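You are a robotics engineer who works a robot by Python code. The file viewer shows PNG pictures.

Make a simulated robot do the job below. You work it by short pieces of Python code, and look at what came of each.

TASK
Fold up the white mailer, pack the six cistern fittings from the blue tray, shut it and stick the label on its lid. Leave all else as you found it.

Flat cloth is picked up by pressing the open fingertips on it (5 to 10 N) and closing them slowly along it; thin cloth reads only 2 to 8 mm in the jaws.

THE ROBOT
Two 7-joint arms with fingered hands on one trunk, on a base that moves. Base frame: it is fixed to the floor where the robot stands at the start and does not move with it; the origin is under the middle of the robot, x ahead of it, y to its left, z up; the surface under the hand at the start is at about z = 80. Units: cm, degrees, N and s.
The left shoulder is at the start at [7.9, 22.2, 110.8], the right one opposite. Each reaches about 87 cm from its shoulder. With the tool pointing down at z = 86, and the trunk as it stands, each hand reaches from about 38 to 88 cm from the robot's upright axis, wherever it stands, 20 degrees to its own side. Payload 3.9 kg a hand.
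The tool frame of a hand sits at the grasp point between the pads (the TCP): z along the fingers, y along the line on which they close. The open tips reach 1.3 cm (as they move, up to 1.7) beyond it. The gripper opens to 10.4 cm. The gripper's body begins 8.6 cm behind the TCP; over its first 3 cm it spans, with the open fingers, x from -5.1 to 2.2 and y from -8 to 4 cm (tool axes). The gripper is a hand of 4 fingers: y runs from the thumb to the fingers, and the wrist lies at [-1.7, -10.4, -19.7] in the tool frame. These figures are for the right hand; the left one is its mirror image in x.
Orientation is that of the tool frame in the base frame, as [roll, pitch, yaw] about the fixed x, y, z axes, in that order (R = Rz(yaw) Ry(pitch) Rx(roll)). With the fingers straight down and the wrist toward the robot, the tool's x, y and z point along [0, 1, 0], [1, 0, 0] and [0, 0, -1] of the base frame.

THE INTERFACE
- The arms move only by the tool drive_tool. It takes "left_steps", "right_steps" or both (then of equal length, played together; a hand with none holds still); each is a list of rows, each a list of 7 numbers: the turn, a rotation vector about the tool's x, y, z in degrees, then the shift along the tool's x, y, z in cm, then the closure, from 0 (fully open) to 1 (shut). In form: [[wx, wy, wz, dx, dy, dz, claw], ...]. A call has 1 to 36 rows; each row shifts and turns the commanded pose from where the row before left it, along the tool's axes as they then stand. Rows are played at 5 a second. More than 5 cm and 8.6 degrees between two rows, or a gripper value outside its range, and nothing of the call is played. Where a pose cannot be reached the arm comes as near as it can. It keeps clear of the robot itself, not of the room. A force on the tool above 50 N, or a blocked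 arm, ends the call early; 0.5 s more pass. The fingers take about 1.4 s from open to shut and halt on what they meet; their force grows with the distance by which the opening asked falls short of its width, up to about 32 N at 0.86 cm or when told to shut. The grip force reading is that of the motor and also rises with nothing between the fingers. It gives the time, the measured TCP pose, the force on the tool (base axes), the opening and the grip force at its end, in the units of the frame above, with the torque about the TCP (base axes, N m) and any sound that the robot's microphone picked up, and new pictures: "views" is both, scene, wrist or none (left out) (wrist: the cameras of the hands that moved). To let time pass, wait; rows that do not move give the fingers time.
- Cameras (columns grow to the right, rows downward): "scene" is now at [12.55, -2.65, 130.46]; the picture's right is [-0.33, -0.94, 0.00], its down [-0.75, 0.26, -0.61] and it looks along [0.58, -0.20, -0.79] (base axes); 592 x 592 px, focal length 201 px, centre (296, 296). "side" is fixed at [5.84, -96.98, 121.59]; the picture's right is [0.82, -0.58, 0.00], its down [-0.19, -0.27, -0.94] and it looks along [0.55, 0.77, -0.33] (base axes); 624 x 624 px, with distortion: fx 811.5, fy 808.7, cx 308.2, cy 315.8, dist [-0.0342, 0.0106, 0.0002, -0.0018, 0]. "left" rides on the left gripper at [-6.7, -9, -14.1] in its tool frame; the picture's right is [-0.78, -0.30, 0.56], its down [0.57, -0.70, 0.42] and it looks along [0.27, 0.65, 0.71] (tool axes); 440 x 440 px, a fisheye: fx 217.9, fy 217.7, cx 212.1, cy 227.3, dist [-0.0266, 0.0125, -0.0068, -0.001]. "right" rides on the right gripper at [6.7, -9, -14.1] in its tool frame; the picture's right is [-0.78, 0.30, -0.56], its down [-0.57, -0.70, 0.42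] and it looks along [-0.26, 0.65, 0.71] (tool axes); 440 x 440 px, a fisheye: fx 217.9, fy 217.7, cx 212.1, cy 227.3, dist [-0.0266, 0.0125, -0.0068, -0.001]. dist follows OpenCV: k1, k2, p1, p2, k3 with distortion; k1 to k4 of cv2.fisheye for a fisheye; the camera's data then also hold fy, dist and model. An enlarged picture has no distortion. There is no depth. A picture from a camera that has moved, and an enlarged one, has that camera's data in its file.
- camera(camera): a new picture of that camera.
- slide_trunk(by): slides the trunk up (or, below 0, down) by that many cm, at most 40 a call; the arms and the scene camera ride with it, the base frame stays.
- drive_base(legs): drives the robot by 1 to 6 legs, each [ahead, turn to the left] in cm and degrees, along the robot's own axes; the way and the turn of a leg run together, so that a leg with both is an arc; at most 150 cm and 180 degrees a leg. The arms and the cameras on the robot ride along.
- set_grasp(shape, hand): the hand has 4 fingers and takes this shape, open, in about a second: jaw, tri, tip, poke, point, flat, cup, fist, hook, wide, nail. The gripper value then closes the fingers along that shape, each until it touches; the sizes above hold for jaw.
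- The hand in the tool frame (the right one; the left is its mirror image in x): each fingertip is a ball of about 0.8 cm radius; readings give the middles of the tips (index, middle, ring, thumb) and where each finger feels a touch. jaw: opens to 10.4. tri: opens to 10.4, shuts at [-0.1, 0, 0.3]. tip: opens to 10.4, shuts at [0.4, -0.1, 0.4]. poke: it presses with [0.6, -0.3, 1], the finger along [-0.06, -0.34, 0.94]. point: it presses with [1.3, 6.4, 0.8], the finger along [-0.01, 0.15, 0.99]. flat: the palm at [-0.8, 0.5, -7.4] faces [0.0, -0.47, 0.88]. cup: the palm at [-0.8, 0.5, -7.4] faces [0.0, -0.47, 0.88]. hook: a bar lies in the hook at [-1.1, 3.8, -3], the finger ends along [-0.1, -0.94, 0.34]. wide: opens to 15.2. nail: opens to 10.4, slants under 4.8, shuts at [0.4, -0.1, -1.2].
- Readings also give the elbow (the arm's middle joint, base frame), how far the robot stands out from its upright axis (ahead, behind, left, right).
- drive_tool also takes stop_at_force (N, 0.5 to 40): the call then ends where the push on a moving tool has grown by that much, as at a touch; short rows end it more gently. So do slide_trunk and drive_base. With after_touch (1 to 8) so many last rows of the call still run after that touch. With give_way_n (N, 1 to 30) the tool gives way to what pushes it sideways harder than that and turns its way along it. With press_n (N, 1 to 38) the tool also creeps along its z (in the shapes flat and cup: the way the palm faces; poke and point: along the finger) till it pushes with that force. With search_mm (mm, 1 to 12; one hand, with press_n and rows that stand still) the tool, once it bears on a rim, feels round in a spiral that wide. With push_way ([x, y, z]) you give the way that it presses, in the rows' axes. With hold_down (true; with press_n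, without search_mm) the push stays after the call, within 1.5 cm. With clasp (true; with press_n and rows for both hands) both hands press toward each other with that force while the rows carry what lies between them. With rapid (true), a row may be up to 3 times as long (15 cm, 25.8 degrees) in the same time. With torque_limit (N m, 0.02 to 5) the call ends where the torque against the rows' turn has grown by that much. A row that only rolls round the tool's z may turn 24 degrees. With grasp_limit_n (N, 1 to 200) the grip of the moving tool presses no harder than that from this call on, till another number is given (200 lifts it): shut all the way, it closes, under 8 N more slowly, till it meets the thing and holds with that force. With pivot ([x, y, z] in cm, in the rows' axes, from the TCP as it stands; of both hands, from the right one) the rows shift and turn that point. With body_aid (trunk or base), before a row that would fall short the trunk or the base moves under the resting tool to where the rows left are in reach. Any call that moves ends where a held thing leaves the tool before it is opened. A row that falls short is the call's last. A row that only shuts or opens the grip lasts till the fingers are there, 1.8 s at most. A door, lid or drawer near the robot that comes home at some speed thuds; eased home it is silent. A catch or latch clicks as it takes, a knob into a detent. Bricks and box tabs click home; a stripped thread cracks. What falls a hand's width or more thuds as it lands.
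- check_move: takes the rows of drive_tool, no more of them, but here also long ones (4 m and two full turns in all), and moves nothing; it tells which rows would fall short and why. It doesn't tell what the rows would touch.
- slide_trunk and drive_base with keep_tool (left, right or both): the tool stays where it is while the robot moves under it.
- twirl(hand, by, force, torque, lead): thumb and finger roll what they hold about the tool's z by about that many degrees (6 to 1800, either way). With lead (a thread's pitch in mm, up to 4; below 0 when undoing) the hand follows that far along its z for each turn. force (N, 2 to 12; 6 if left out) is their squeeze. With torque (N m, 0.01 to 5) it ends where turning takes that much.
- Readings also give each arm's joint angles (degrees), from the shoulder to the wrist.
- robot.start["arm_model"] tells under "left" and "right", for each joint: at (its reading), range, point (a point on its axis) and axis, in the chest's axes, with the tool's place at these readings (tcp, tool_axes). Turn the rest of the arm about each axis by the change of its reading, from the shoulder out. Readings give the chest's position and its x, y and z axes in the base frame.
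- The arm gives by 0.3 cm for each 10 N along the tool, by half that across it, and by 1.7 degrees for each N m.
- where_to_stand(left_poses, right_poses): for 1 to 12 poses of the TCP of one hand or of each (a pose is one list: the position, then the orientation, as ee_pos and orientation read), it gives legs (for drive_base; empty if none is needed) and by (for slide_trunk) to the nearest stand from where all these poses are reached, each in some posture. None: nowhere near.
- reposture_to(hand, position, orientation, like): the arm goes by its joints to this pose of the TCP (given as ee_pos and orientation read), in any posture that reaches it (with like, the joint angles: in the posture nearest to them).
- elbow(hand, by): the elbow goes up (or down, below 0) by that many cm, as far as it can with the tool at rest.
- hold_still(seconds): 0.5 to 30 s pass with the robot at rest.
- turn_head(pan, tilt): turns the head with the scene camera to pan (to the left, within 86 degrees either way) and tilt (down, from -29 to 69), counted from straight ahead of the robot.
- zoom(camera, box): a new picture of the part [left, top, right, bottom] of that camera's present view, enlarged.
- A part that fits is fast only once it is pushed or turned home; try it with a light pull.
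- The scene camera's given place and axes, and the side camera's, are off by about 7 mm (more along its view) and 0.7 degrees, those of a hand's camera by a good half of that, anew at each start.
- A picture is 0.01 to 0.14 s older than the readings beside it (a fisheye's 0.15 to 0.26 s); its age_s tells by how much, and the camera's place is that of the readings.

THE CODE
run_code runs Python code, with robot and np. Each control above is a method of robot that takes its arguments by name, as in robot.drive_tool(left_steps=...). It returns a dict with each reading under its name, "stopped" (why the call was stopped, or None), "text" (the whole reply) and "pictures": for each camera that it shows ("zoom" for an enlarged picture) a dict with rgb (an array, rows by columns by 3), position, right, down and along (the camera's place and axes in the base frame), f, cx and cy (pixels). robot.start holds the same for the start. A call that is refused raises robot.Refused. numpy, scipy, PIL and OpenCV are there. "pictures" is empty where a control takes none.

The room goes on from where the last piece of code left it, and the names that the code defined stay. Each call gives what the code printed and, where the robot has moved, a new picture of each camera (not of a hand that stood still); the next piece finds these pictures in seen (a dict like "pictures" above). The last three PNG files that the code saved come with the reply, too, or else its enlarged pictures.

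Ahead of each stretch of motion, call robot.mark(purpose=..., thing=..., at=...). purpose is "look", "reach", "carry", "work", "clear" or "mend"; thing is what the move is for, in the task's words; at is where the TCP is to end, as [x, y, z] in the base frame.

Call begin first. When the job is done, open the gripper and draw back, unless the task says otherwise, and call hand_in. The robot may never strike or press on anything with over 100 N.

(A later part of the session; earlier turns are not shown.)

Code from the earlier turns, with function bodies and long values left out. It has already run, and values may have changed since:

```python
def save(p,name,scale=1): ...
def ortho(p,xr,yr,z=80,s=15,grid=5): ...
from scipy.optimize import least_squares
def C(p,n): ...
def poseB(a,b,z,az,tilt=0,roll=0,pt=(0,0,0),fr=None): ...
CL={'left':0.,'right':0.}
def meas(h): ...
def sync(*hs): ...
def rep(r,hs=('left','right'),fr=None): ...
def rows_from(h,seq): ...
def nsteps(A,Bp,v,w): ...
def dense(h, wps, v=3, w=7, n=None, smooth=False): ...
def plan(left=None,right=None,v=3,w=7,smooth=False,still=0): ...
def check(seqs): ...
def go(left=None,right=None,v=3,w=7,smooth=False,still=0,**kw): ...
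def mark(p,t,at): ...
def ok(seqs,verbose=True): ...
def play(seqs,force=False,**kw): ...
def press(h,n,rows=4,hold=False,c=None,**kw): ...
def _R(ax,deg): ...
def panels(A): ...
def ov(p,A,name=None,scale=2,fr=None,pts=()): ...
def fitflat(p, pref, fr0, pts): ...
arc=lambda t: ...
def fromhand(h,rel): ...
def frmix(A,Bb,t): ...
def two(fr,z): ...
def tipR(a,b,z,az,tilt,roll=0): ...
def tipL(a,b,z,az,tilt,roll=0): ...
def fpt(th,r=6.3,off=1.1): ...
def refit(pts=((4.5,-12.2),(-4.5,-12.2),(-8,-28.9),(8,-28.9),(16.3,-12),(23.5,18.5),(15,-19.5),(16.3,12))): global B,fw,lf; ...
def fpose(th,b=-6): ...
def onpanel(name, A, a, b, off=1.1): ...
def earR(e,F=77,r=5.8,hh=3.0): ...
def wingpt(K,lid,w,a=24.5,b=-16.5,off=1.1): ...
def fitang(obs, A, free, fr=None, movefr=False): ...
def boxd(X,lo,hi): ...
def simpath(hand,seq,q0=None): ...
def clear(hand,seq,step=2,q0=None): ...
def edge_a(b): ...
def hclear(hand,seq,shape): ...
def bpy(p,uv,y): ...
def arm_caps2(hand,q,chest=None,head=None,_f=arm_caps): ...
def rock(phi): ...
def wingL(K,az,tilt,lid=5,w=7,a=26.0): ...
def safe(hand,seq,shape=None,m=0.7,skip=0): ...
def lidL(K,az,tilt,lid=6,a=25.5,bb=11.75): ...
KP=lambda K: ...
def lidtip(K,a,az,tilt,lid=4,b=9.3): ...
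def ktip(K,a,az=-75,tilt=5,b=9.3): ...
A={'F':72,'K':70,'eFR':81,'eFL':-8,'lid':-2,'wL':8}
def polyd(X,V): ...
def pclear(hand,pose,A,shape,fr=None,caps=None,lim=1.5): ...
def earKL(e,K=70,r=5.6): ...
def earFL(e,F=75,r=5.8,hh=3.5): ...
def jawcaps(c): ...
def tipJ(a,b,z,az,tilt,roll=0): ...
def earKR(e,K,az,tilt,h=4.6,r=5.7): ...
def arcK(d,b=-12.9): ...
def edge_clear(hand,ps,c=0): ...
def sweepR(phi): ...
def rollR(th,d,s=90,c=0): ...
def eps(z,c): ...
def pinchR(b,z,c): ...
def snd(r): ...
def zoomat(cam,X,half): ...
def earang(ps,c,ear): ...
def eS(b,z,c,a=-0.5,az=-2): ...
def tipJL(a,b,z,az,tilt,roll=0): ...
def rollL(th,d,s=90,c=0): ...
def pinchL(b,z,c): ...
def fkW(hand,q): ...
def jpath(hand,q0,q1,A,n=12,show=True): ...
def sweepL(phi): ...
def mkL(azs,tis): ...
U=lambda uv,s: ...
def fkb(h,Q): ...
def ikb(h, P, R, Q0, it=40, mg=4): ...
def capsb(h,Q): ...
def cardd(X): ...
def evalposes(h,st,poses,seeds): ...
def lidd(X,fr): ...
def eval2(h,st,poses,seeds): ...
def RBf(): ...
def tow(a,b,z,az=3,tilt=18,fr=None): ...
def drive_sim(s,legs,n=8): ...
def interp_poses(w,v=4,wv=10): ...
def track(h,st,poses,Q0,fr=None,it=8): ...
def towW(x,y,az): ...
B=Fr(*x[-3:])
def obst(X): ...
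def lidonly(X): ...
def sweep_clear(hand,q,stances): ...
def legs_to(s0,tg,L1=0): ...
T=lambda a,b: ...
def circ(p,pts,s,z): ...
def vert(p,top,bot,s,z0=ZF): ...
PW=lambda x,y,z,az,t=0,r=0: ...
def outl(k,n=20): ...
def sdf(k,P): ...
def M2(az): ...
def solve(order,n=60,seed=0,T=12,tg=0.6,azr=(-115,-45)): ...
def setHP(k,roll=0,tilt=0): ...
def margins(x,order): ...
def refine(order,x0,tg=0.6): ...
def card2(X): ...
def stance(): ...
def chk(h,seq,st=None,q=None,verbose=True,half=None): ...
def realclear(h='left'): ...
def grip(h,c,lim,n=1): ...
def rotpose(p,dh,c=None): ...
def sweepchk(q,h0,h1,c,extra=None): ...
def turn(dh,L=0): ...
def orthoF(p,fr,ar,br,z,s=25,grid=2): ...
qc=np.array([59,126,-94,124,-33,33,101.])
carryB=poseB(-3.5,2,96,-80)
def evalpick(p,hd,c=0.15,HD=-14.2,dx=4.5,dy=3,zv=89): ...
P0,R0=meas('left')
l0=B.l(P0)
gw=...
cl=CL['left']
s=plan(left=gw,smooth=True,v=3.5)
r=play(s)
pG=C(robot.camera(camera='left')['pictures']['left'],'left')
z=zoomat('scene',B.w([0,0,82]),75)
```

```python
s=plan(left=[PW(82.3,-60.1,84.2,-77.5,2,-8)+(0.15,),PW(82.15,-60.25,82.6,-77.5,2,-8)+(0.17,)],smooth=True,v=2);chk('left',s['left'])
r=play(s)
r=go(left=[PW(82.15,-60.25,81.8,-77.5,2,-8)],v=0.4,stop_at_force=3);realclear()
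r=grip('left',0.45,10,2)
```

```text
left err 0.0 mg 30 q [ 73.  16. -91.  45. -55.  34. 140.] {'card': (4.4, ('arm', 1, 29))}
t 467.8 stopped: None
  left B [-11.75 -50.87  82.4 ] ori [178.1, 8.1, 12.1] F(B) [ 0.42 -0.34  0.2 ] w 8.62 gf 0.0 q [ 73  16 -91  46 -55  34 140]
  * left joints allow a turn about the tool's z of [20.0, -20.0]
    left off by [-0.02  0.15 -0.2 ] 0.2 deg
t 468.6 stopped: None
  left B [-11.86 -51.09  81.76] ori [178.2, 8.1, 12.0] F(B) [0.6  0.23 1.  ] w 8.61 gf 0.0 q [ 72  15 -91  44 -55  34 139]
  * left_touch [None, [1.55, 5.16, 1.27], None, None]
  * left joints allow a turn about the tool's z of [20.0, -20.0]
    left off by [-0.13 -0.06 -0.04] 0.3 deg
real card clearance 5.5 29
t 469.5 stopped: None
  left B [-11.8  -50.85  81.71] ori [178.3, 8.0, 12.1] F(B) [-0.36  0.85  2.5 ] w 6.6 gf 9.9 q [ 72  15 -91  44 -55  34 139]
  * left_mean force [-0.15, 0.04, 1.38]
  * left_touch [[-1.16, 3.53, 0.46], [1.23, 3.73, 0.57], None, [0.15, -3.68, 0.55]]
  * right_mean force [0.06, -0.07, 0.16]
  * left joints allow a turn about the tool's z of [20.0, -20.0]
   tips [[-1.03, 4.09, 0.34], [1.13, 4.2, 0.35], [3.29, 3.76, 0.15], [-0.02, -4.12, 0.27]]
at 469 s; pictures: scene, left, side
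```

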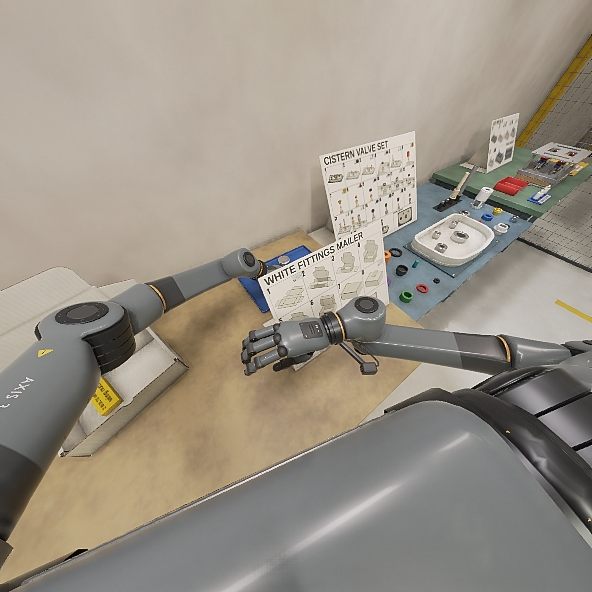

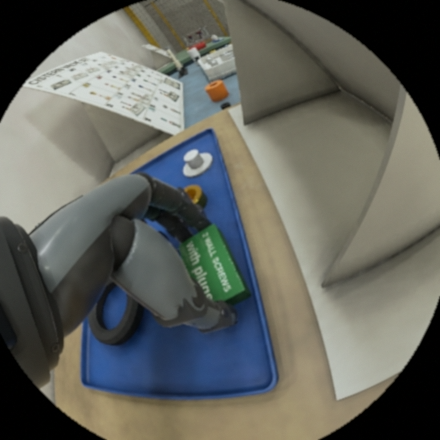

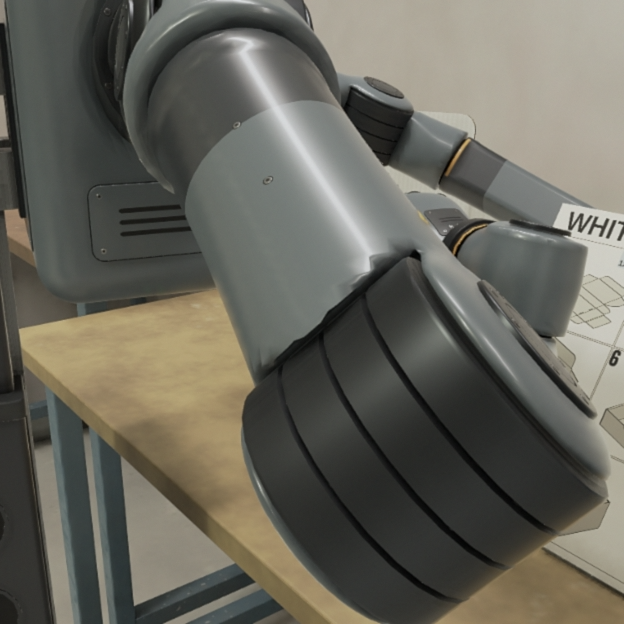

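```python
sync('left')
w=[PW(82.6,-60,84.5,-77.5,2,-8),PW(84.2,-56.5,86.5,-78,2,-8),PW(84.5,-49,88.5,-78,2,-7),PW(79.5,-38,91.5,-78,2,-4),PW(75.5,-23,93.5,-76,2,-3),poseB(-4,-2,92.5,-90,2,-6),poseB(-4.0,-1.5,89.5,-90,2,-8)]
s=plan(left=w,smooth=True,v=3.5);chk('left',[(p[0],p[1],0.33) for p in s['left']])
s2=plan(left=w+[poseB(-4.0,-1.5,81.8,-90,2,-8)],smooth=True,v=3.5);_,b,E,_=chk('left',[(p[0],p[1],0.25) for p in s2['left']])
if min(v[0] for v in b.values())>0.4 and b['card'][0]>3:
    mark('carry','green carton (cistern fitting)',B.w([-4,-1.5,81.8]))
    r=play(s);snd(r);print(r.get('left_touch'))
    pB=C(robot.camera(camera='left')['pictures']['left'],'left');orthoF(pB,B,(-10,10),(-14,14),82.2,s=32,grid=2).save('o.png')
```

```text
left err 0.0 mg 26 q [ 51. 108. -92. 113. -27.  37.  91.] {'card': (4.5, ('arm', 0, 29))}
left err 0.0 mg 26 q [ 45.  98. -94. 106. -20.  30.  80.] {'card': (4.5, ('arm', 0, 29)), 'F': (2.2, ('hand', 18, 0))}
t 473.5 stopped: None
  left B [-4.18 -1.56 89.25] ori [177.6, 8.0, 17.3] F(B) [-0.28 -0.23 -0.1 ] w 6.6 gf 9.9 q [ 48 108 -89 113 -26  36  91]
  * left_touch [[-1.07, 3.52, 0.39], [1.07, 3.5, 0.4], None, [0.0, -3.52, 0.28]]
  * left joints allow a turn about the tool's z of [300.0, -30.0]
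    left off by [-0.18 -0.06 -0.25] 0.5 deg
[[-1.07, 3.52, 0.39], [1.07, 3.5, 0.4], None, [0.0, -3.52, 0.28]]
at 473 s; pictures: scene, left, side, o.png
```

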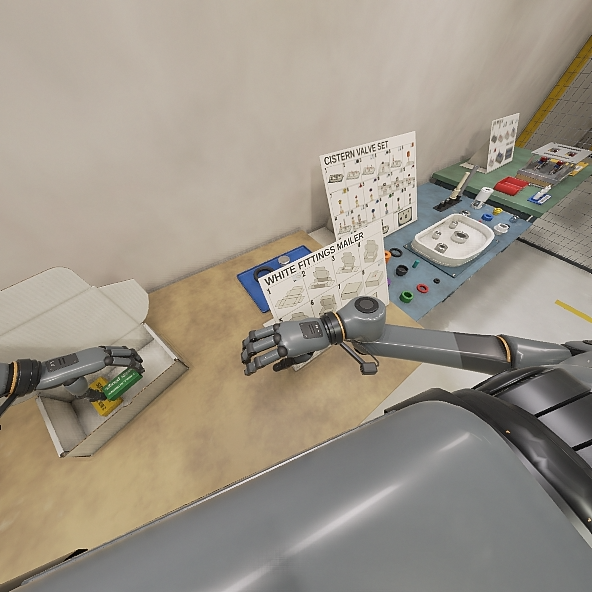

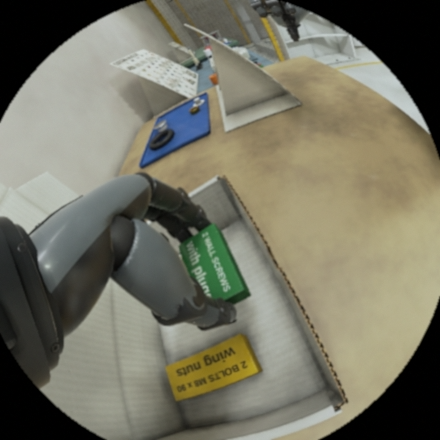

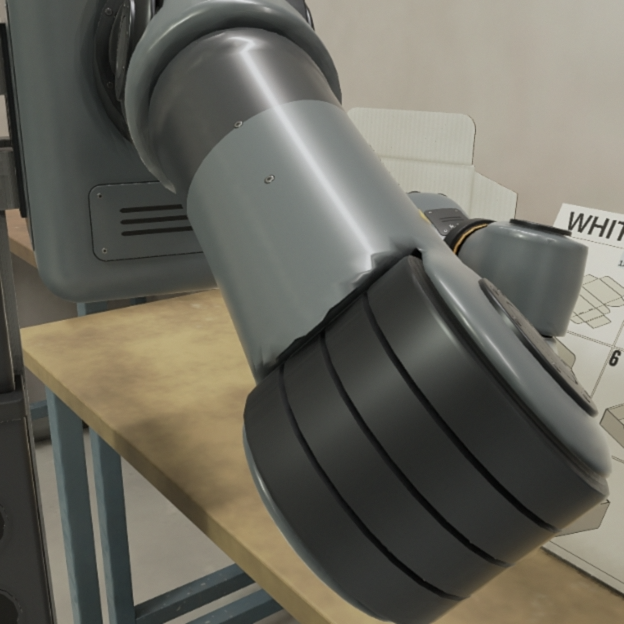

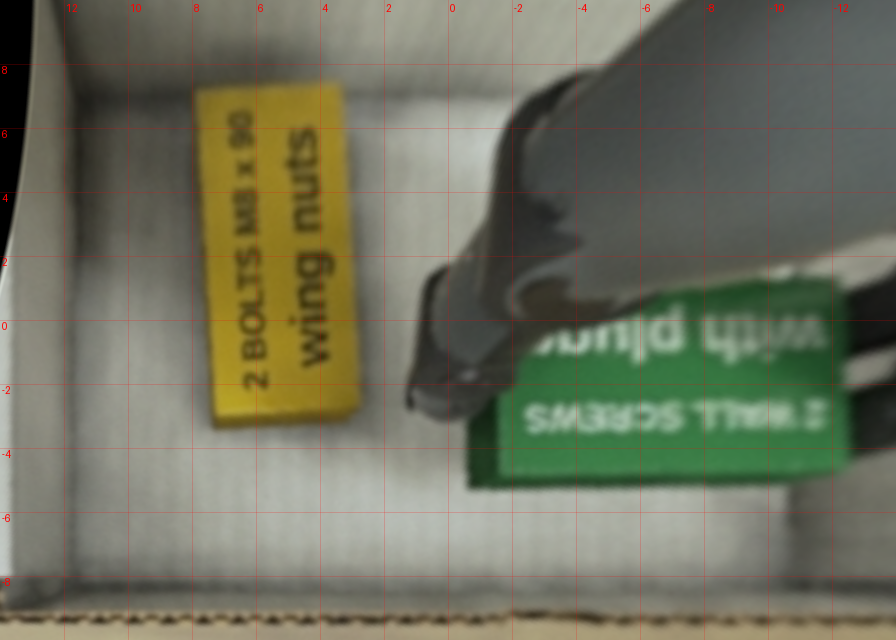

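```python
r=go(left=[poseB(-3.8,-1.6,82.5,-90,2,-8)],v=2.2)
r=go(left=[poseB(-3.8,-1.6,81.4,-90,2,-8)],v=0.3,stop_at_force=2.5);snd(r);print(r['left_force'],r.get('left_touch'))
```

```text
t 474.8 stopped: None
  left B [-3.97 -1.67 82.3 ] ori [177.7, 8.0, 17.2] F(B) [ 0.26 -0.5  -0.1 ] w 6.6 gf 9.4 q [ 42  98 -91 107 -22  31  82]
  * left_touch [[-1.14, 3.5, 0.45], [1.11, 3.55, 0.43], None, [0.01, -3.51, 0.29]]
  * left joints allow a turn about the tool's z of [300.0, -30.0]
    left off by [-0.17 -0.07 -0.2 ] 0.3 deg
t 476.1 stopped: stopped in row 4 (left hand): the force on the tool changed by as much as was asked; the commanded pose now lies on the row's line, as far along as the tool got
  left B [-3.97 -1.76 81.69] ori [177.9, 7.8, 17.1] F(B) [-0.78 -0.49 -0.2 ] w 6.6 gf 10.0 q [ 47  98 -96 107 -20  30  80]
  * left_touch [[-1.08, 3.48, 0.4], [1.21, 3.53, 0.34], None, [-0.04, -3.63, 0.41]]
  * left joints allow a turn about the tool's z of [300.0, -30.0]
  * stopped in row 4 (left hand) the force on the tool changed by as much as was asked; the commanded pose now lies on the row's line, as far along as the tool got
    left off by [-0.17 -0.16  0.29] 0.2 deg
[-0.6, -0.7, -0.2] [[-1.08, 3.48, 0.4], [1.21, 3.53, 0.34], None, [-0.04, -3.63, 0.41]]
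at 476 s; pictures: scene, left, side
```

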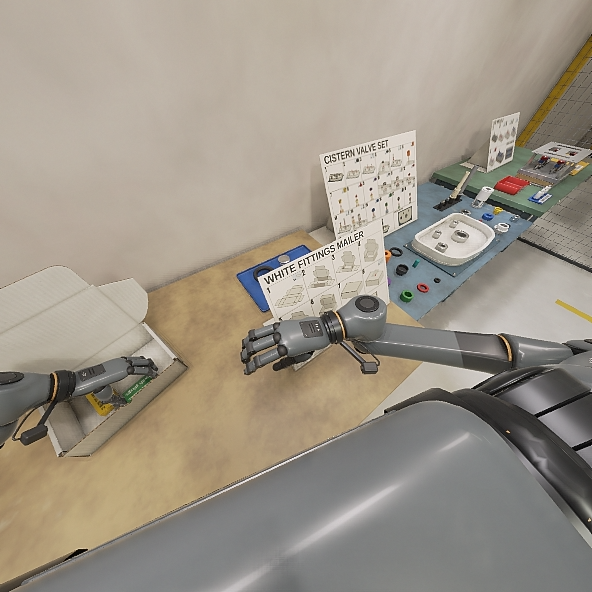

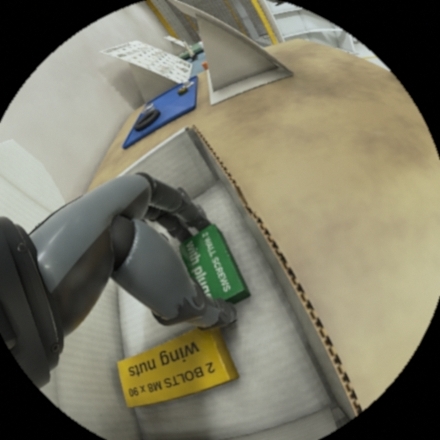

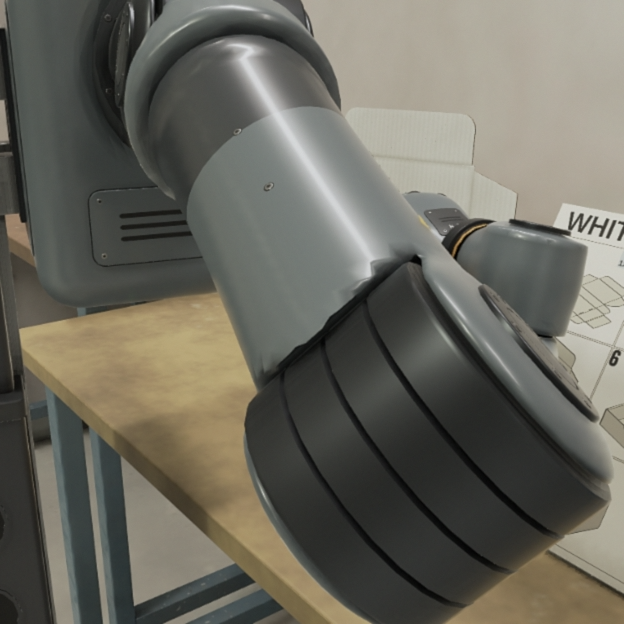

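```python
FIX=[(1.15,5.3,-86.7),(-4.1,-1.75,-90)]
def m3(x,order):
    m=margins(np.concatenate([np.ravel(FIX),x]),['yellow','green']+order);return m[15:]
def solve3(order,n=25,tg=1.0):
    rs=np.random.RandomState(0);res=[];N=len(order)
    for k in range(n):
        x0=np.stack([rs.uniform(-1,4,N),rs.uniform(-7,0,N),rs.uniform(-100,-60,N)],1).ravel()
        s=least_squares(lambda x:np.minimum(m3(x,order)-tg,0)**2,x0,bounds=(np.tile([-7,-9,-110],N),np.tile([7,9,-55],N)),x_scale=np.tile([1,1,10],N),max_nfev=40)
        res.append((round(float(m3(s.x,order).min()),2),s.x.reshape(-1,3).round(1).tolist()))
    res.sort(key=lambda r:-r[0]);print(order);[print('  ',r_) for r_ in res[:3]]
setHP('white',tilt=15);solve3(['chrome','white','brass'],12);solve3(['chrome','brass','white'],12)
setHP('white',tilt=0);solve3(['chrome','white','brass'],12)
for hd in (-45,-50,-55):
    for az,roll in ((-100,20),(-110,18)):
        st=stance();st=(st[0],st[1],hd,st[3]);c0=rotpose(carryB,hd+14.2)
        print(hd,az,end=' ');chk('left',[x+(0.3,) for x in interp_poses([c0,PW(90,-56,92,az,0,roll*.7),PW(96,-68,87,az,0,roll),PW(96.4,-69.6,82.2,az,0,roll)])],st,qc)
```

```text
['chrome', 'white', 'brass']
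   (0.37, [[4.9, -4.6, -110.0], [1.6, 0.1, -55.4], [0.1, -5.7, -90.0]])
   (-0.27, [[1.3, -0.9, -56.8], [3.4, -5.9, -85.9], [-0.8, -6.4, -90.0]])
   (-0.29, [[0.1, -3.3, -78.7], [3.7, 0.3, -85.1], [3.5, -6.0, -86.9]])
['chrome', 'brass', 'white']
   (-0.32, [[3.8, -6.0, -89.0], [3.4, -0.1, -86.9], [0.0, -2.0, -68.5]])
   (-0.37, [[0.5, -1.2, -65.9], [3.6, -4.6, -86.9], [0.0, -6.8, -70.3]])
   (-0.53, [[0.0, -1.0, -88.9], [3.3, -4.2, -87.1], [3.3, -4.2, -79.4]])
['chrome', 'white', 'brass']
   (0.34, [[4.8, -4.6, -110.0], [1.4, 0.1, -55.0], [0.1, -5.8, -90.0]])
   (-0.24, [[0.8, -0.7, -59.1], [3.5, -5.0, -86.9], [-0.5, -6.2, -76.7]])
   (-0.53, [[0.1, -1.1, -83.6], [3.5, -4.1, -85.3], [3.5, -4.1, -85.9]])
-45 -100 left err 0.0 mg 20 q [ 63.  42. -81.  40. -57.  30. 107.] {'card': (8.4, ('arm', 6, 28))}
-45 -110 left err 0.0 mg 20 q [ 64.  37. -82.  30. -42.  40.  87.] {}
-50 -100 left err 0.0 mg 20 q [ 61.  52. -83.  49. -56.  27. 110.] {'card': (7.5, ('hand', 1, 27))}
-50 -110 left err 0.0 mg 20 q [ 61.  49. -84.  42. -40.  35.  89.] {'card': (7.5, ('hand', 1, 27))}
-55 -100 left err 0.0 mg 20 q [ 58.  61. -85.  56. -53.  23. 110.] {'card': (4.6, ('hand', 0, 27))}
-55 -110 left err 0.0 mg 20 q [ 59.  59. -87.  50. -36.  31.  88.] {'card': (4.6, ('hand', 0, 27))}
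at 476 s; pictures: none, as the robot has not moved
```

```python
setHP('chrome',roll=12);setHP('white',tilt=10)
order=['chrome','brass','white'];x0=np.array([(4.4,-4.6,-102),(0.9,-0.8,-90),(0.0,-6.8,-90)]).ravel()
s_=least_squares(lambda x:np.minimum(m3(x,order)-0.8,0)**2,x0,bounds=(np.tile([-7,-9,-110],3),np.tile([7,9,-55],3)),x_scale=np.tile([1,1,10],3),max_nfev=60);print(m3(s_.x,order).min().round(2),s_.x.reshape(-1,3).round(1).tolist())
def leave(thing,c_open,c_next,nxt,at):
    P0,R0=meas('left');mark('clear',thing,P0+[0,0,8]);grip('left',c_open,10,1);sync('left')
    s=plan(left=[(P0+[0,0,7.5],R0,c_open),carryB+(c_next,)],smooth=True,v=3.2);_,b,E,_=chk('left',s['left'])
    assert min(v[0] for v in b.values())>0.2
    r=play(s);snd(r);mark('reach',nxt,at);return r
r=leave('green carton (cistern fitting)',0.24,0.3,'chrome button (cistern fitting)',(96.3,-69.6,82.1))
pB=C(robot.camera(camera='left')['pictures']['left'],'left');orthoF(pB,B,(-10,10),(-14,14),82.1,s=28,grid=2).save('ob.png')
sweepchk(np.array(r['left_joint angles']),stance()[2],-48,0.3)
```

```text
0.07 [[4.5, -5.0, -101.8], [0.0, -0.5, -66.2], [-0.3, -7.0, -89.1]]
t 477.3 stopped: None
  left B [-3.96 -1.77 81.67] ori [177.8, 7.9, 17.3] F(B) [ 0.11 -0.66  0.1 ] w 8.0 gf 0.2 q [ 47  98 -96 107 -20  30  80]
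  * left_mean force [0.32, 0.02, -0.05]
  * right_mean force [-0.19, 0.08, 0.27]
  * left joints allow a turn about the tool's z of [300.0, -30.0]
   tips [[-1.12, 4.72, 0.44], [1.09, 4.67, 0.46], [3.36, 4.83, 0.08], [-0.04, -4.88, 0.36]]
left err 0.0 mg 20 q [ 56. 126. -92. 124. -32.  33. 101.] {'F': (2.5, ('hand', 0, 0))}
t 478.8 stopped: None
  left B [-3.57  2.2  95.98] ori [179.8, 0.0, 27.6] F(B) [ 0.07 -0.44  0.4 ] w 7.05 gf 0.0 q [ 55 125 -92 124 -31  32  99]
  * left joints allow a turn about the tool's z of [310.0, -50.0]
    left off by [-0.07  0.2  -0.02] 0.3 deg
sweep {'ltuck': (3.8, 'arm', -39)}
at 479 s; pictures: scene, left, side, ob.png
```

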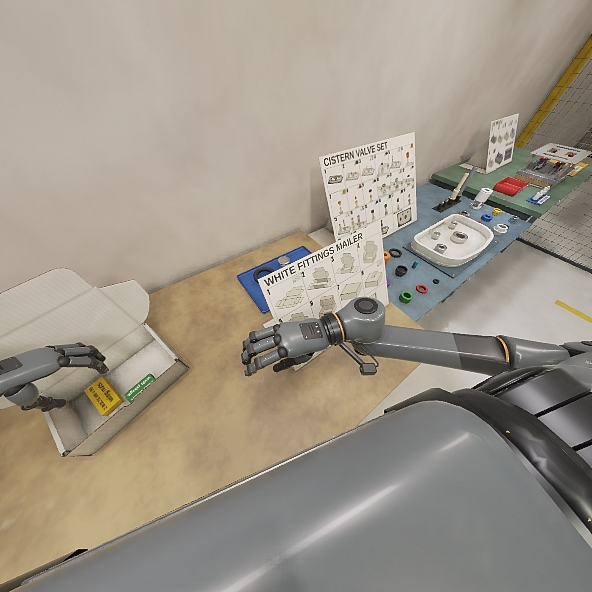

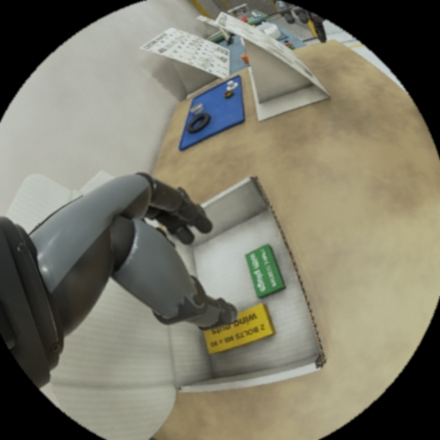

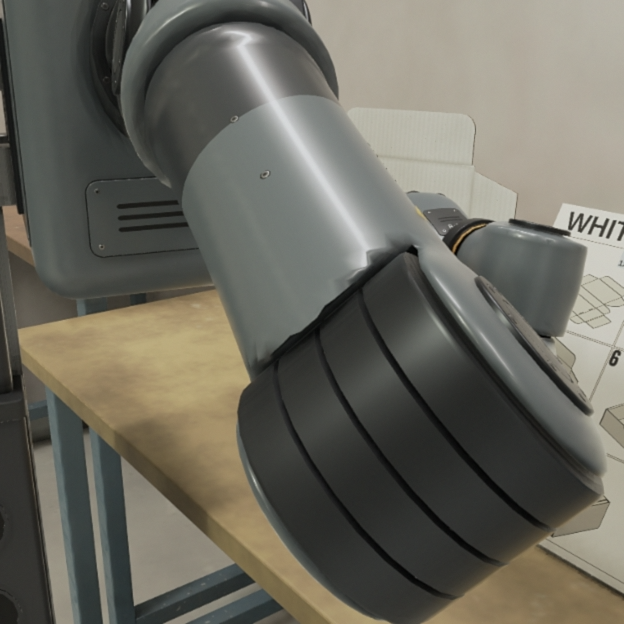

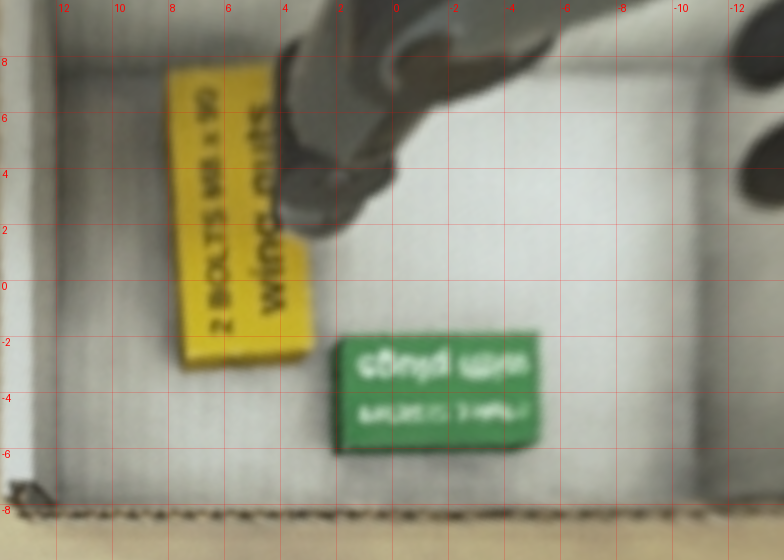

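```python
r=turn(-48-stance()[2])
s=plan(left=[PW(90,-56,92,-102,0,8)+(0.3,),PW(96,-68.8,86.5,-100,0,12)+(0.3,)],smooth=True,v=3.5);_,b,E,_=chk('left',s['left'])
assert b['card'][0]>4 and min(v[0] for v in b.values())>1
r=play(s);realclear()
pC=C(robot.camera(camera='left')['pictures']['left'],'left')
ortho(pC,(88,104),(-78,-58),z=82.3,s=40,grid=1).save('o.png')
z=zoomat('left',(96.3,-69.6,82),45);save(z,'z.png',1.3)
```

```text
t 481.0 stopped: None
  left B [ -6.99 -27.9   95.98] ori [179.9, 0.2, -6.9] F(B) [-0.97 -0.43 -0.3 ] w 7.18 gf 0.0 q [ 55 125 -92 124 -31  32  98]
base [28.22, -31.26, -47.8] chest [28.09, -31.26, 120.58]
left err 0.0 mg 25 q [ 65.  50. -83.  45. -50.  38. 110.] {'card': (8.8, ('hand', 0, 7))}
t 483.7 stopped: None
  left B [ -0.98 -63.3   86.48] ori [-179.9, -11.8, -10.2] F(B) [-0.26  0.19 -0.6 ] w 7.18 gf 0.1 q [ 67  51 -86  45 -48  38 109]
  * left joints allow a turn about the tool's z of [20.0, -20.0]
    left off by [ 0.08  0.03 -0.02] 0.3 deg
real card clearance 15.1 11
at 484 s; pictures: scene, right, left, side, o.png, z.png
```

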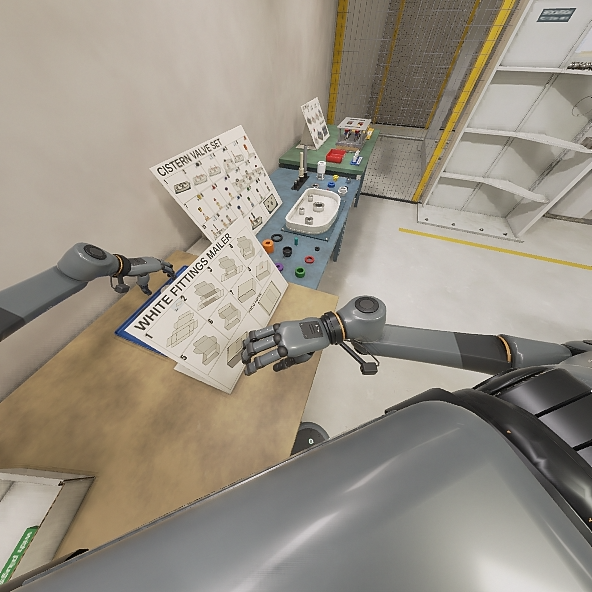

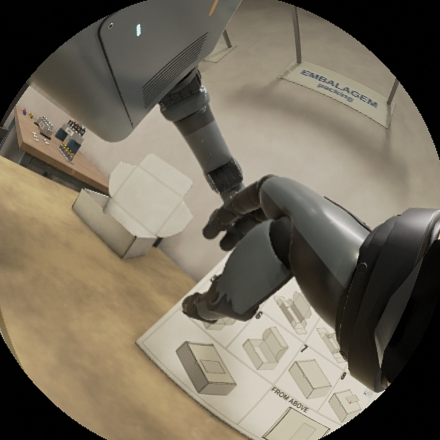

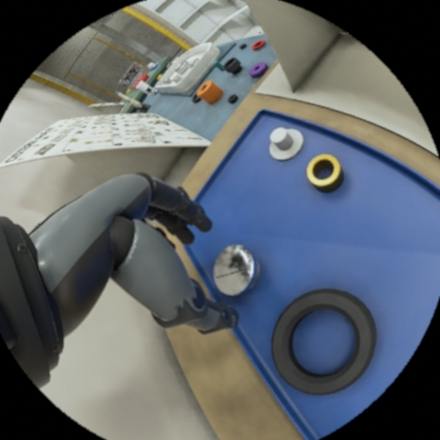

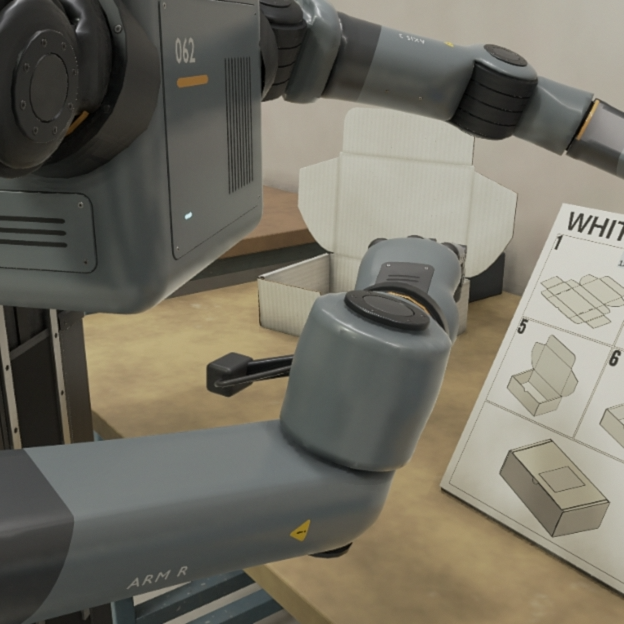

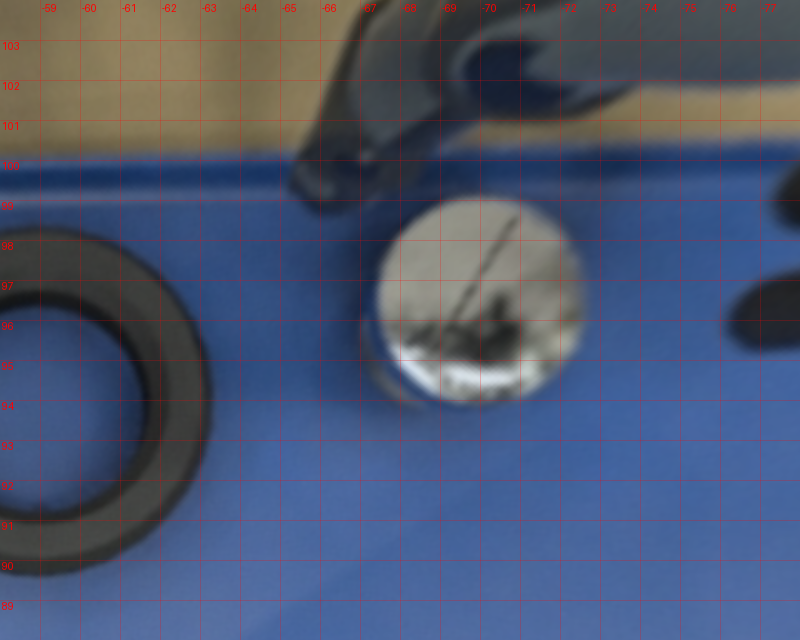

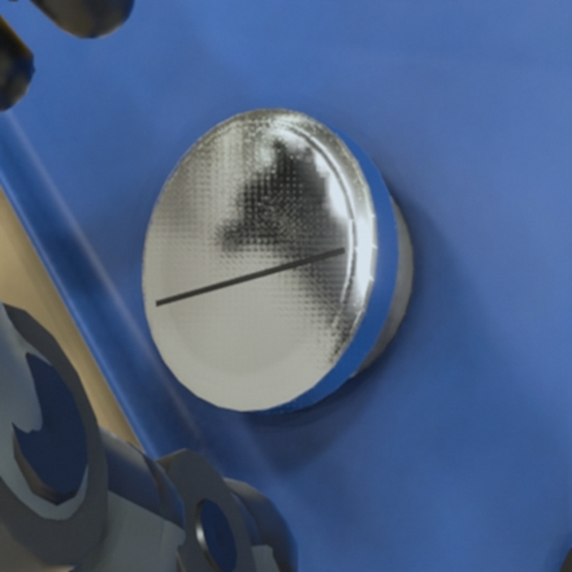

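```python
r=go(left=[PW(96.2,-69.7,84.5,-100,0,12)+(0.33,),PW(96.22,-69.75,82.35,-100,0,12)+(0.35,)],v=1.6,smooth=True)
r=grip('left',0.68,10,2)
t=r.get('left_touch') or []
if sum(x is not None for x in t)>=3:
    mark('carry','chrome button (cistern fitting)',B.w([4.4,-5,82.3]))
    carry=rotpose(poseB(-3,0,96,-90,0,8),stance()[2]+12)
    s=plan(left=[PW(96,-69.5,85.5,-100,0,12),PW(91,-58,91.5,-103,0,12),carry],smooth=True,v=3.5);qe,b,E,_=chk('left',s['left'])
    assert b['card'][0]>4 and min(v[0] for v in b.values())>1
    r=play(s);snd(r);print(r.get('left_touch'));sweepchk(np.array(r['left_joint angles']),stance()[2],-12,0.55)
```

```text
t 484.8 stopped: None
  left B [ -1.05 -64.41  82.42] ori [179.9, -11.9, -10.3] F(B) [ 0.38  0.2  -0.5 ] w 6.79 gf 0.1 q [ 63  43 -84  35 -44  37 102]
  * left joints allow a turn about the tool's z of [10.0, -20.0]
    left off by [ 0.08 -0.11  0.07] 0.3 deg
t 486.2 stopped: None
  left B [ -1.06 -64.39  82.4 ] ori [179.9, -12.0, -10.0] F(B) [ 0.13  0.07 -0.6 ] w 4.33 gf 10.5 q [ 63  43 -84  35 -45  37 102]
  * left_mean force [-0.08, -0.11, 0.06]
  * left_touch [[-0.73, 2.51, 0.27], [0.79, 2.4, 0.33], None, [-0.14, -2.32, 0.18]]
  * right_mean force [0.16, -0.15, 0.05]
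  * left joints allow a turn about the tool's z of [10.0, -20.0]
   tips [[-1.07, 3.04, 0.4], [1.1, 2.8, 0.47], [3.27, 2.33, -0.01], [0.01, -2.92, 0.2]]
left err 0.0 mg 20 q [ 55. 120. -87. 124. -38.  31.  96.] {'card': (6.1, ('hand', 10, 27))}
t 489.5 stopped: None
  left B [ -8.53 -31.26  96.02] ori [-179.9, -7.9, -18.1] F(B) [-0.24 -0.45 -0.5 ] w 4.31 gf 10.2 q [ 53 121 -85 124 -36  30  95]
  * left_touch [[-0.76, 2.51, 0.33], [0.8, 2.43, 0.25], None, [-0.1, -2.45, 0.19]]
  * left joints allow a turn about the tool's z of [260.0, -30.0]
    left off by [-0.03  0.25  0.02] 0.4 deg
[[-0.76, 2.51, 0.33], [0.8, 2.43, 0.25], None, [-0.1, -2.45, 0.19]]
sweep {'lcard': (6.4, 'hand', -48)}
at 490 s; pictures: scene, left, side
```

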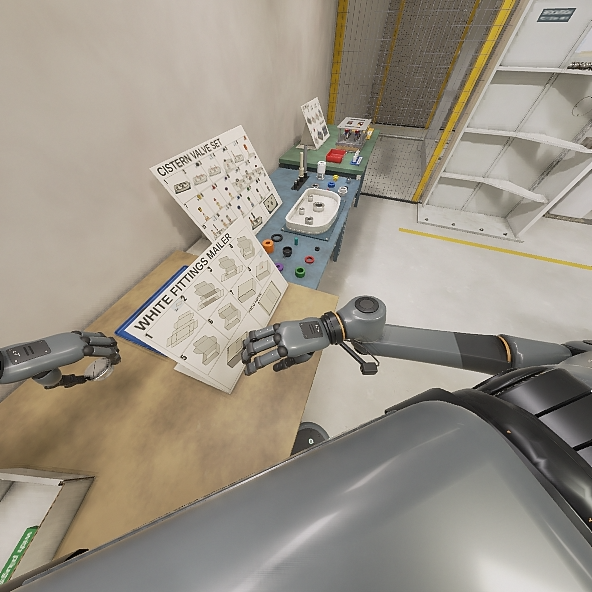

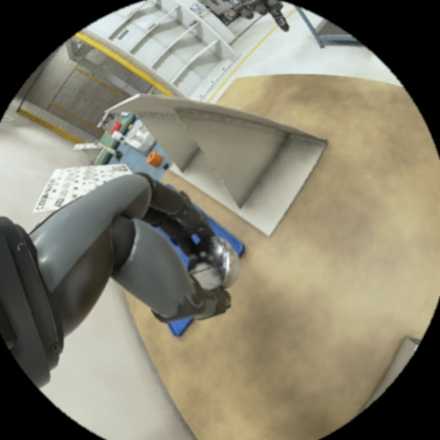

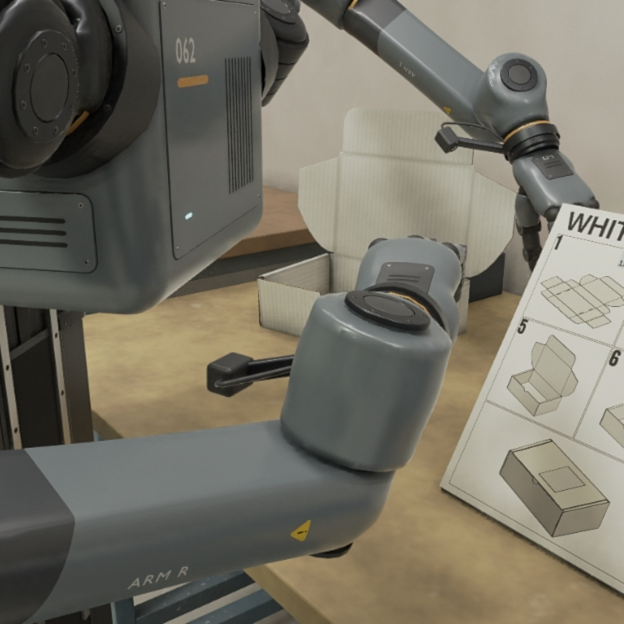

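```python
r=turn(-12-stance()[2])
for a,b_,az in ((4.5,-5.0,-102),(4.3,-5.0,-98),(4.6,-5,-105)):
    s=plan(left=[poseB(3.2,-4.5,91,az,0,12),poseB(a,b_,87,az,0,12),poseB(a,b_,83,az,0,12)],smooth=True,v=2.5)
    print(a,b_,az,end=' ');chk('left',[(p[0],p[1],0.47) for p in s['left']])
```

```text
t 491.8 stopped: None
  left B [-3.25  0.16 95.85] ori [-179.9, -7.9, 17.6] F(B) [ 0.8  -0.46  0.1 ] w 4.31 gf 10.2 q [ 52 120 -85 124 -36  30  95]
  * left_touch [[-0.78, 2.45, 0.27], [0.91, 2.39, 0.34], None, [-0.15, -2.39, 0.27]]
base [27.98, -31.21, -12.2] chest [28.07, -31.32, 120.14]
4.5 -5.0 -102 left err 0.0 mg 25 q [ 46.  89. -84.  96. -35.  29.  77.] {'K': (0.5, ('hand', 7, 9)), 'lid': (0.1, ('arm', 5, 20)), 'tuck': (0.4, ('arm', 5, 20)), 'wL': (0.2, ('arm', 5, 20)), 'sR': (1.1, ('hand', 7, 12)), 'inR': (0.4, ('hand', 7, 12)), 'wR': (1.9, ('hand', 6, 12))}
4.3 -5.0 -98 left err 0.0 mg 25 q [ 45.  90. -84.  98. -37.  25.  82.] {'K': (0.4, ('hand', 6, 9)), 'lid': (0.9, ('arm', 4, 20)), 'tuck': (1.0, ('arm', 4, 20)), 'wL': (1.0, ('arm', 4, 20)), 'sR': (1.2, ('hand', 6, 12)), 'inR': (0.6, ('hand', 6, 12)), 'wR': (1.8, ('hand', 5, 12))}
4.6 -5 -105 left err 0.0 mg 25 q [ 46.  88. -84.  95. -34.  32.  74.] {'K': (0.7, ('hand', 7, 9)), 'lid': (-0.5, ('arm', 5, 20)), 'tuck': (-0.2, ('arm', 5, 20)), 'wL': (-0.3, ('arm', 5, 20)), 'sR': (1.0, ('hand', 7, 12)), 'inR': (0.4, ('hand', 7, 12)), 'wR': (2.0, ('hand', 6, 12))}
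at 492 s; pictures: scene, right, left, side
```

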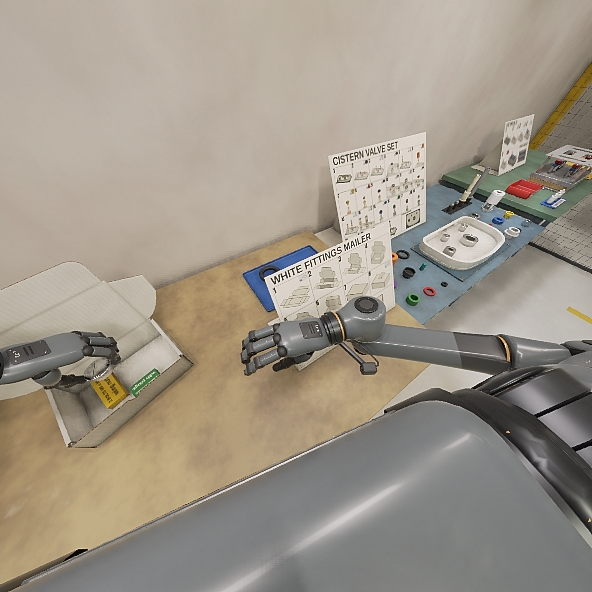

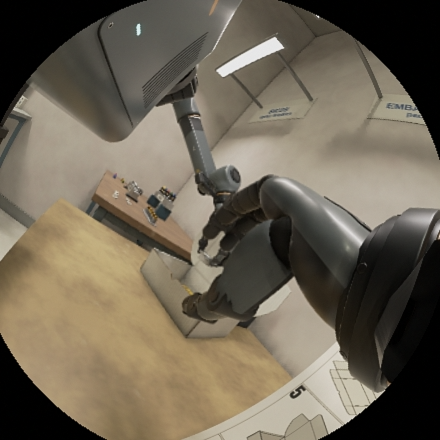

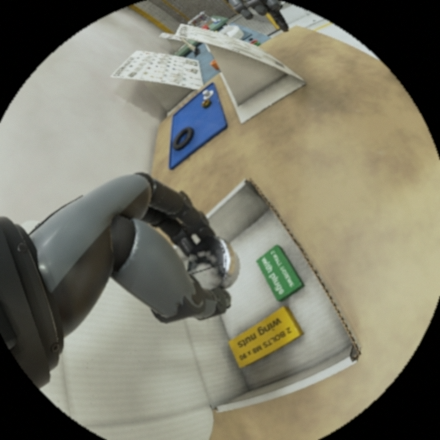

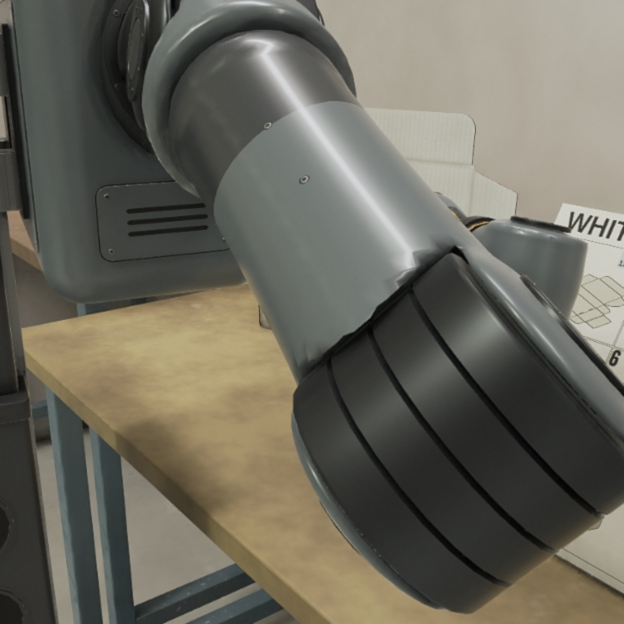

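```python
a,b_,az=4.25,-4.8,-96
s=plan(left=[poseB(2.8,-4.3,91,az,0,12),poseB(a,b_,87,az,0,13),poseB(a,b_,83,az,0,13)],smooth=True,v=2.5);chk('left',[(p[0],p[1],0.47) for p in s['left']])
r=play(s);snd(r)
r=go(left=[poseB(a,b_,81.9,az,0,13)],v=0.3,stop_at_force=2.5);snd(r);print(r['left_force'],r.get('left_touch'))
```

```text
left err 0.0 mg 25 q [ 45.  91. -83. 100. -37.  23.  83.] {'K': (0.4, ('hand', 6, 9)), 'lid': (0.9, ('hand', 4, 9)), 'tuck': (1.7, ('arm', 4, 20)), 'wL': (1.6, ('arm', 4, 20)), 'sR': (1.5, ('hand', 6, 12)), 'inR': (0.9, ('hand', 6, 12)), 'wR': (1.9, ('hand', 5, 12))}
t 493.5 stopped: None
  left B [ 4.37 -4.78 83.03] ori [180.0, -12.8, 11.4] F(B) [ 0.2  -0.38 -0.3 ] w 4.31 gf 9.6 q [ 44  91 -82  99 -38  23  83]
  * left_touch [[-0.82, 2.51, 0.26], [0.8, 2.33, 0.3], None, [-0.23, -2.44, 0.26]]
  * left joints allow a turn about the tool's z of [270.0, -180.0]
    left off by [0.12 0.02 0.03] 0.2 deg
t 495.4 stopped: stopped in row 4 (left hand): the force on the tool changed by as much as was asked; the commanded pose now lies on the row's line, as far along as the tool got
  left B [ 4.3  -4.91 82.15] ori [-179.9, -12.9, 11.4] F(B) [-0.95  0.3   1.  ] w 4.26 gf 10.2 q [ 43  90 -82  99 -38  22  82]
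  * left_touch [[-0.81, 2.45, 0.31], [0.87, 2.4, 0.24], None, [-0.09, -2.38, 0.28]]
  * left joints allow a turn about the tool's z of [270.0, -180.0]
  * stopped in row 4 (left hand) the force on the tool changed by as much as was asked; the commanded pose now lies on the row's line, as far along as the tool got
    left off by [ 0.05 -0.11  0.25] 0.1 deg
[-1.0, 0.0, 1.0] [[-0.81, 2.45, 0.31], [0.87, 2.4, 0.24], None, [-0.09, -2.38, 0.28]]
at 495 s; pictures: scene, left, side
```

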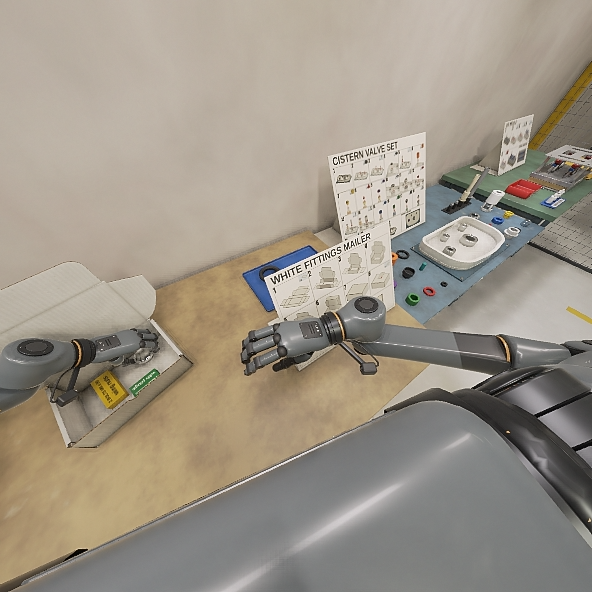

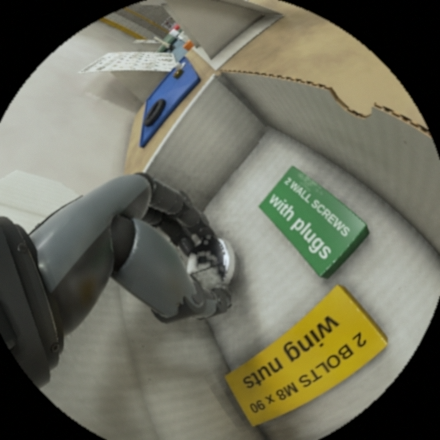

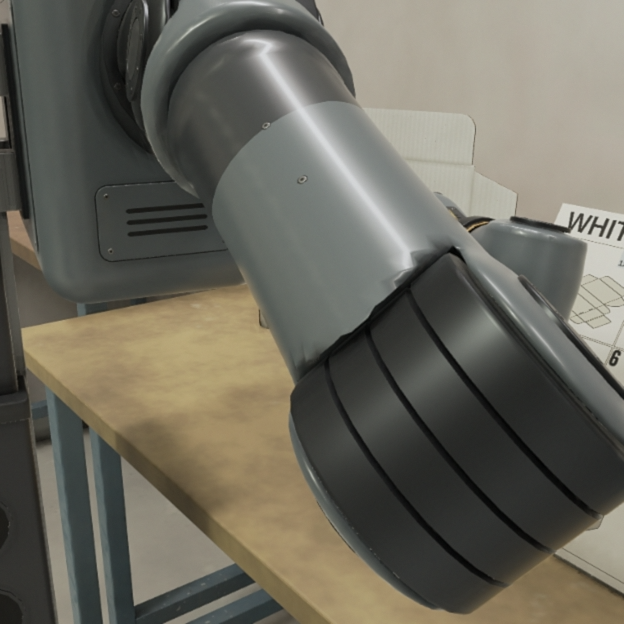

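```python
carryB=poseB(-3.3,1,96,-85,0,3)
def evalfar(p,hd,c=0.5,HD=-12.2):
    st=stance();st=(st[0],st[1],hd,st[3]);c0=rotpose(carryB,hd-HD)
    w=[c0,PW(87,-56,91,p[3],p[4],p[5]/2),PW(p[0]+2.5,p[1]+3,86.5,*p[3:]),PW(*p)]
    q,b,E,MG=chk('left',[x+(c,) for x in interp_poses(w,v=3)],st,np.array([52,120,-85,124,-36,30,95.]),verbose=False);return round(float(E),1),round(MG),b['card'],q.round(0)
for hd in (-44,-48,-52):
    for az,roll in ((-95,0),(-110,0),(-110,-5),(-125,0)):
        print(hd,az,roll,'white',evalfar((82.65,-76.3,82.1,az,0,roll),hd),'brass',evalfar((83.5,-69.4,81.8,az,0,roll),hd)[:3])
```

```text
-44 -95 0 white (0.0, 21, (5.9, ('arm', 16, 11)), array([ 68.,  30., -84.,  39., -58.,  37., 131.])) brass (0.0, 21, (7.2, ('arm', 10, 29)))
-44 -110 0 white (0.0, 21, (3.7, ('arm', 16, 10)), array([ 68.,  22., -84.,  23., -46.,  50., 105.])) brass (0.0, 21, (8.3, ('hand', 2, 27)))
-44 -110 -5 white (0.4, 3, (0.3, ('arm', 16, 9)), array([ 69.,  13., -90.,   5., -34.,  60., 100.])) brass (0.0, 21, (8.4, ('hand', 2, 27)))
-44 -125 0 white (1.1, 3, (1.2, ('arm', 16, 9)), array([  73.,   15., -123.,   10.,   -1.,   61.,   84.])) brass (0.0, 21, (8.2, ('hand', 2, 27)))
-48 -95 0 white (0.0, 21, (6.7, ('arm', 15, 29)), array([ 67.,  39., -86.,  47., -58.,  35., 134.])) brass (0.0, 21, (6.7, ('hand', 1, 27)))
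-48 -110 0 white (0.0, 21, (6.0, ('arm', 15, 10)), array([ 66.,  33., -85.,  35., -46.,  46., 109.])) brass (0.0, 21, (6.7, ('hand', 1, 27)))
-48 -110 -5 white (0.0, 21, (4.2, ('arm', 15, 9)), array([ 67.,  27., -85.,  24., -41.,  54., 106.])) brass (0.0, 21, (6.7, ('hand', 1, 27)))
-48 -125 0 white (0.1, 3, (0.4, ('arm', 15, 9)), array([ 68.,  17., -88.,   5., -36.,  65.,  85.])) brass (0.0, 21, (6.6, ('hand', 1, 27)))
-52 -95 0 white (0.0, 21, (4.3, ('hand', 0, 27)), array([ 65.,  46., -87.,  53., -57.,  32., 136.])) brass (0.0, 21, (4.3, ('hand', 0, 27)))
-52 -110 0 white (0.0, 21, (4.3, ('hand', 0, 27)), array([ 65.,  42., -86.,  44., -45.,  43., 111.])) brass (0.0, 21, (4.3, ('hand', 0, 27)))
-52 -110 -5 white (0.0, 21, (4.3, ('hand', 0, 27)), array([ 65.,  38., -86.,  36., -40.,  49., 109.])) brass (0.0, 21, (4.3, ('hand', 0, 27)))
-52 -125 0 white (0.0, 21, (4.3, ('hand', 0, 27)), array([ 66.,  33., -86.,  28., -39.,  57.,  92.])) brass (0.0, 21, (4.3, ('hand', 0, 27)))
at 495 s; pictures: none, as the robot has not moved
```

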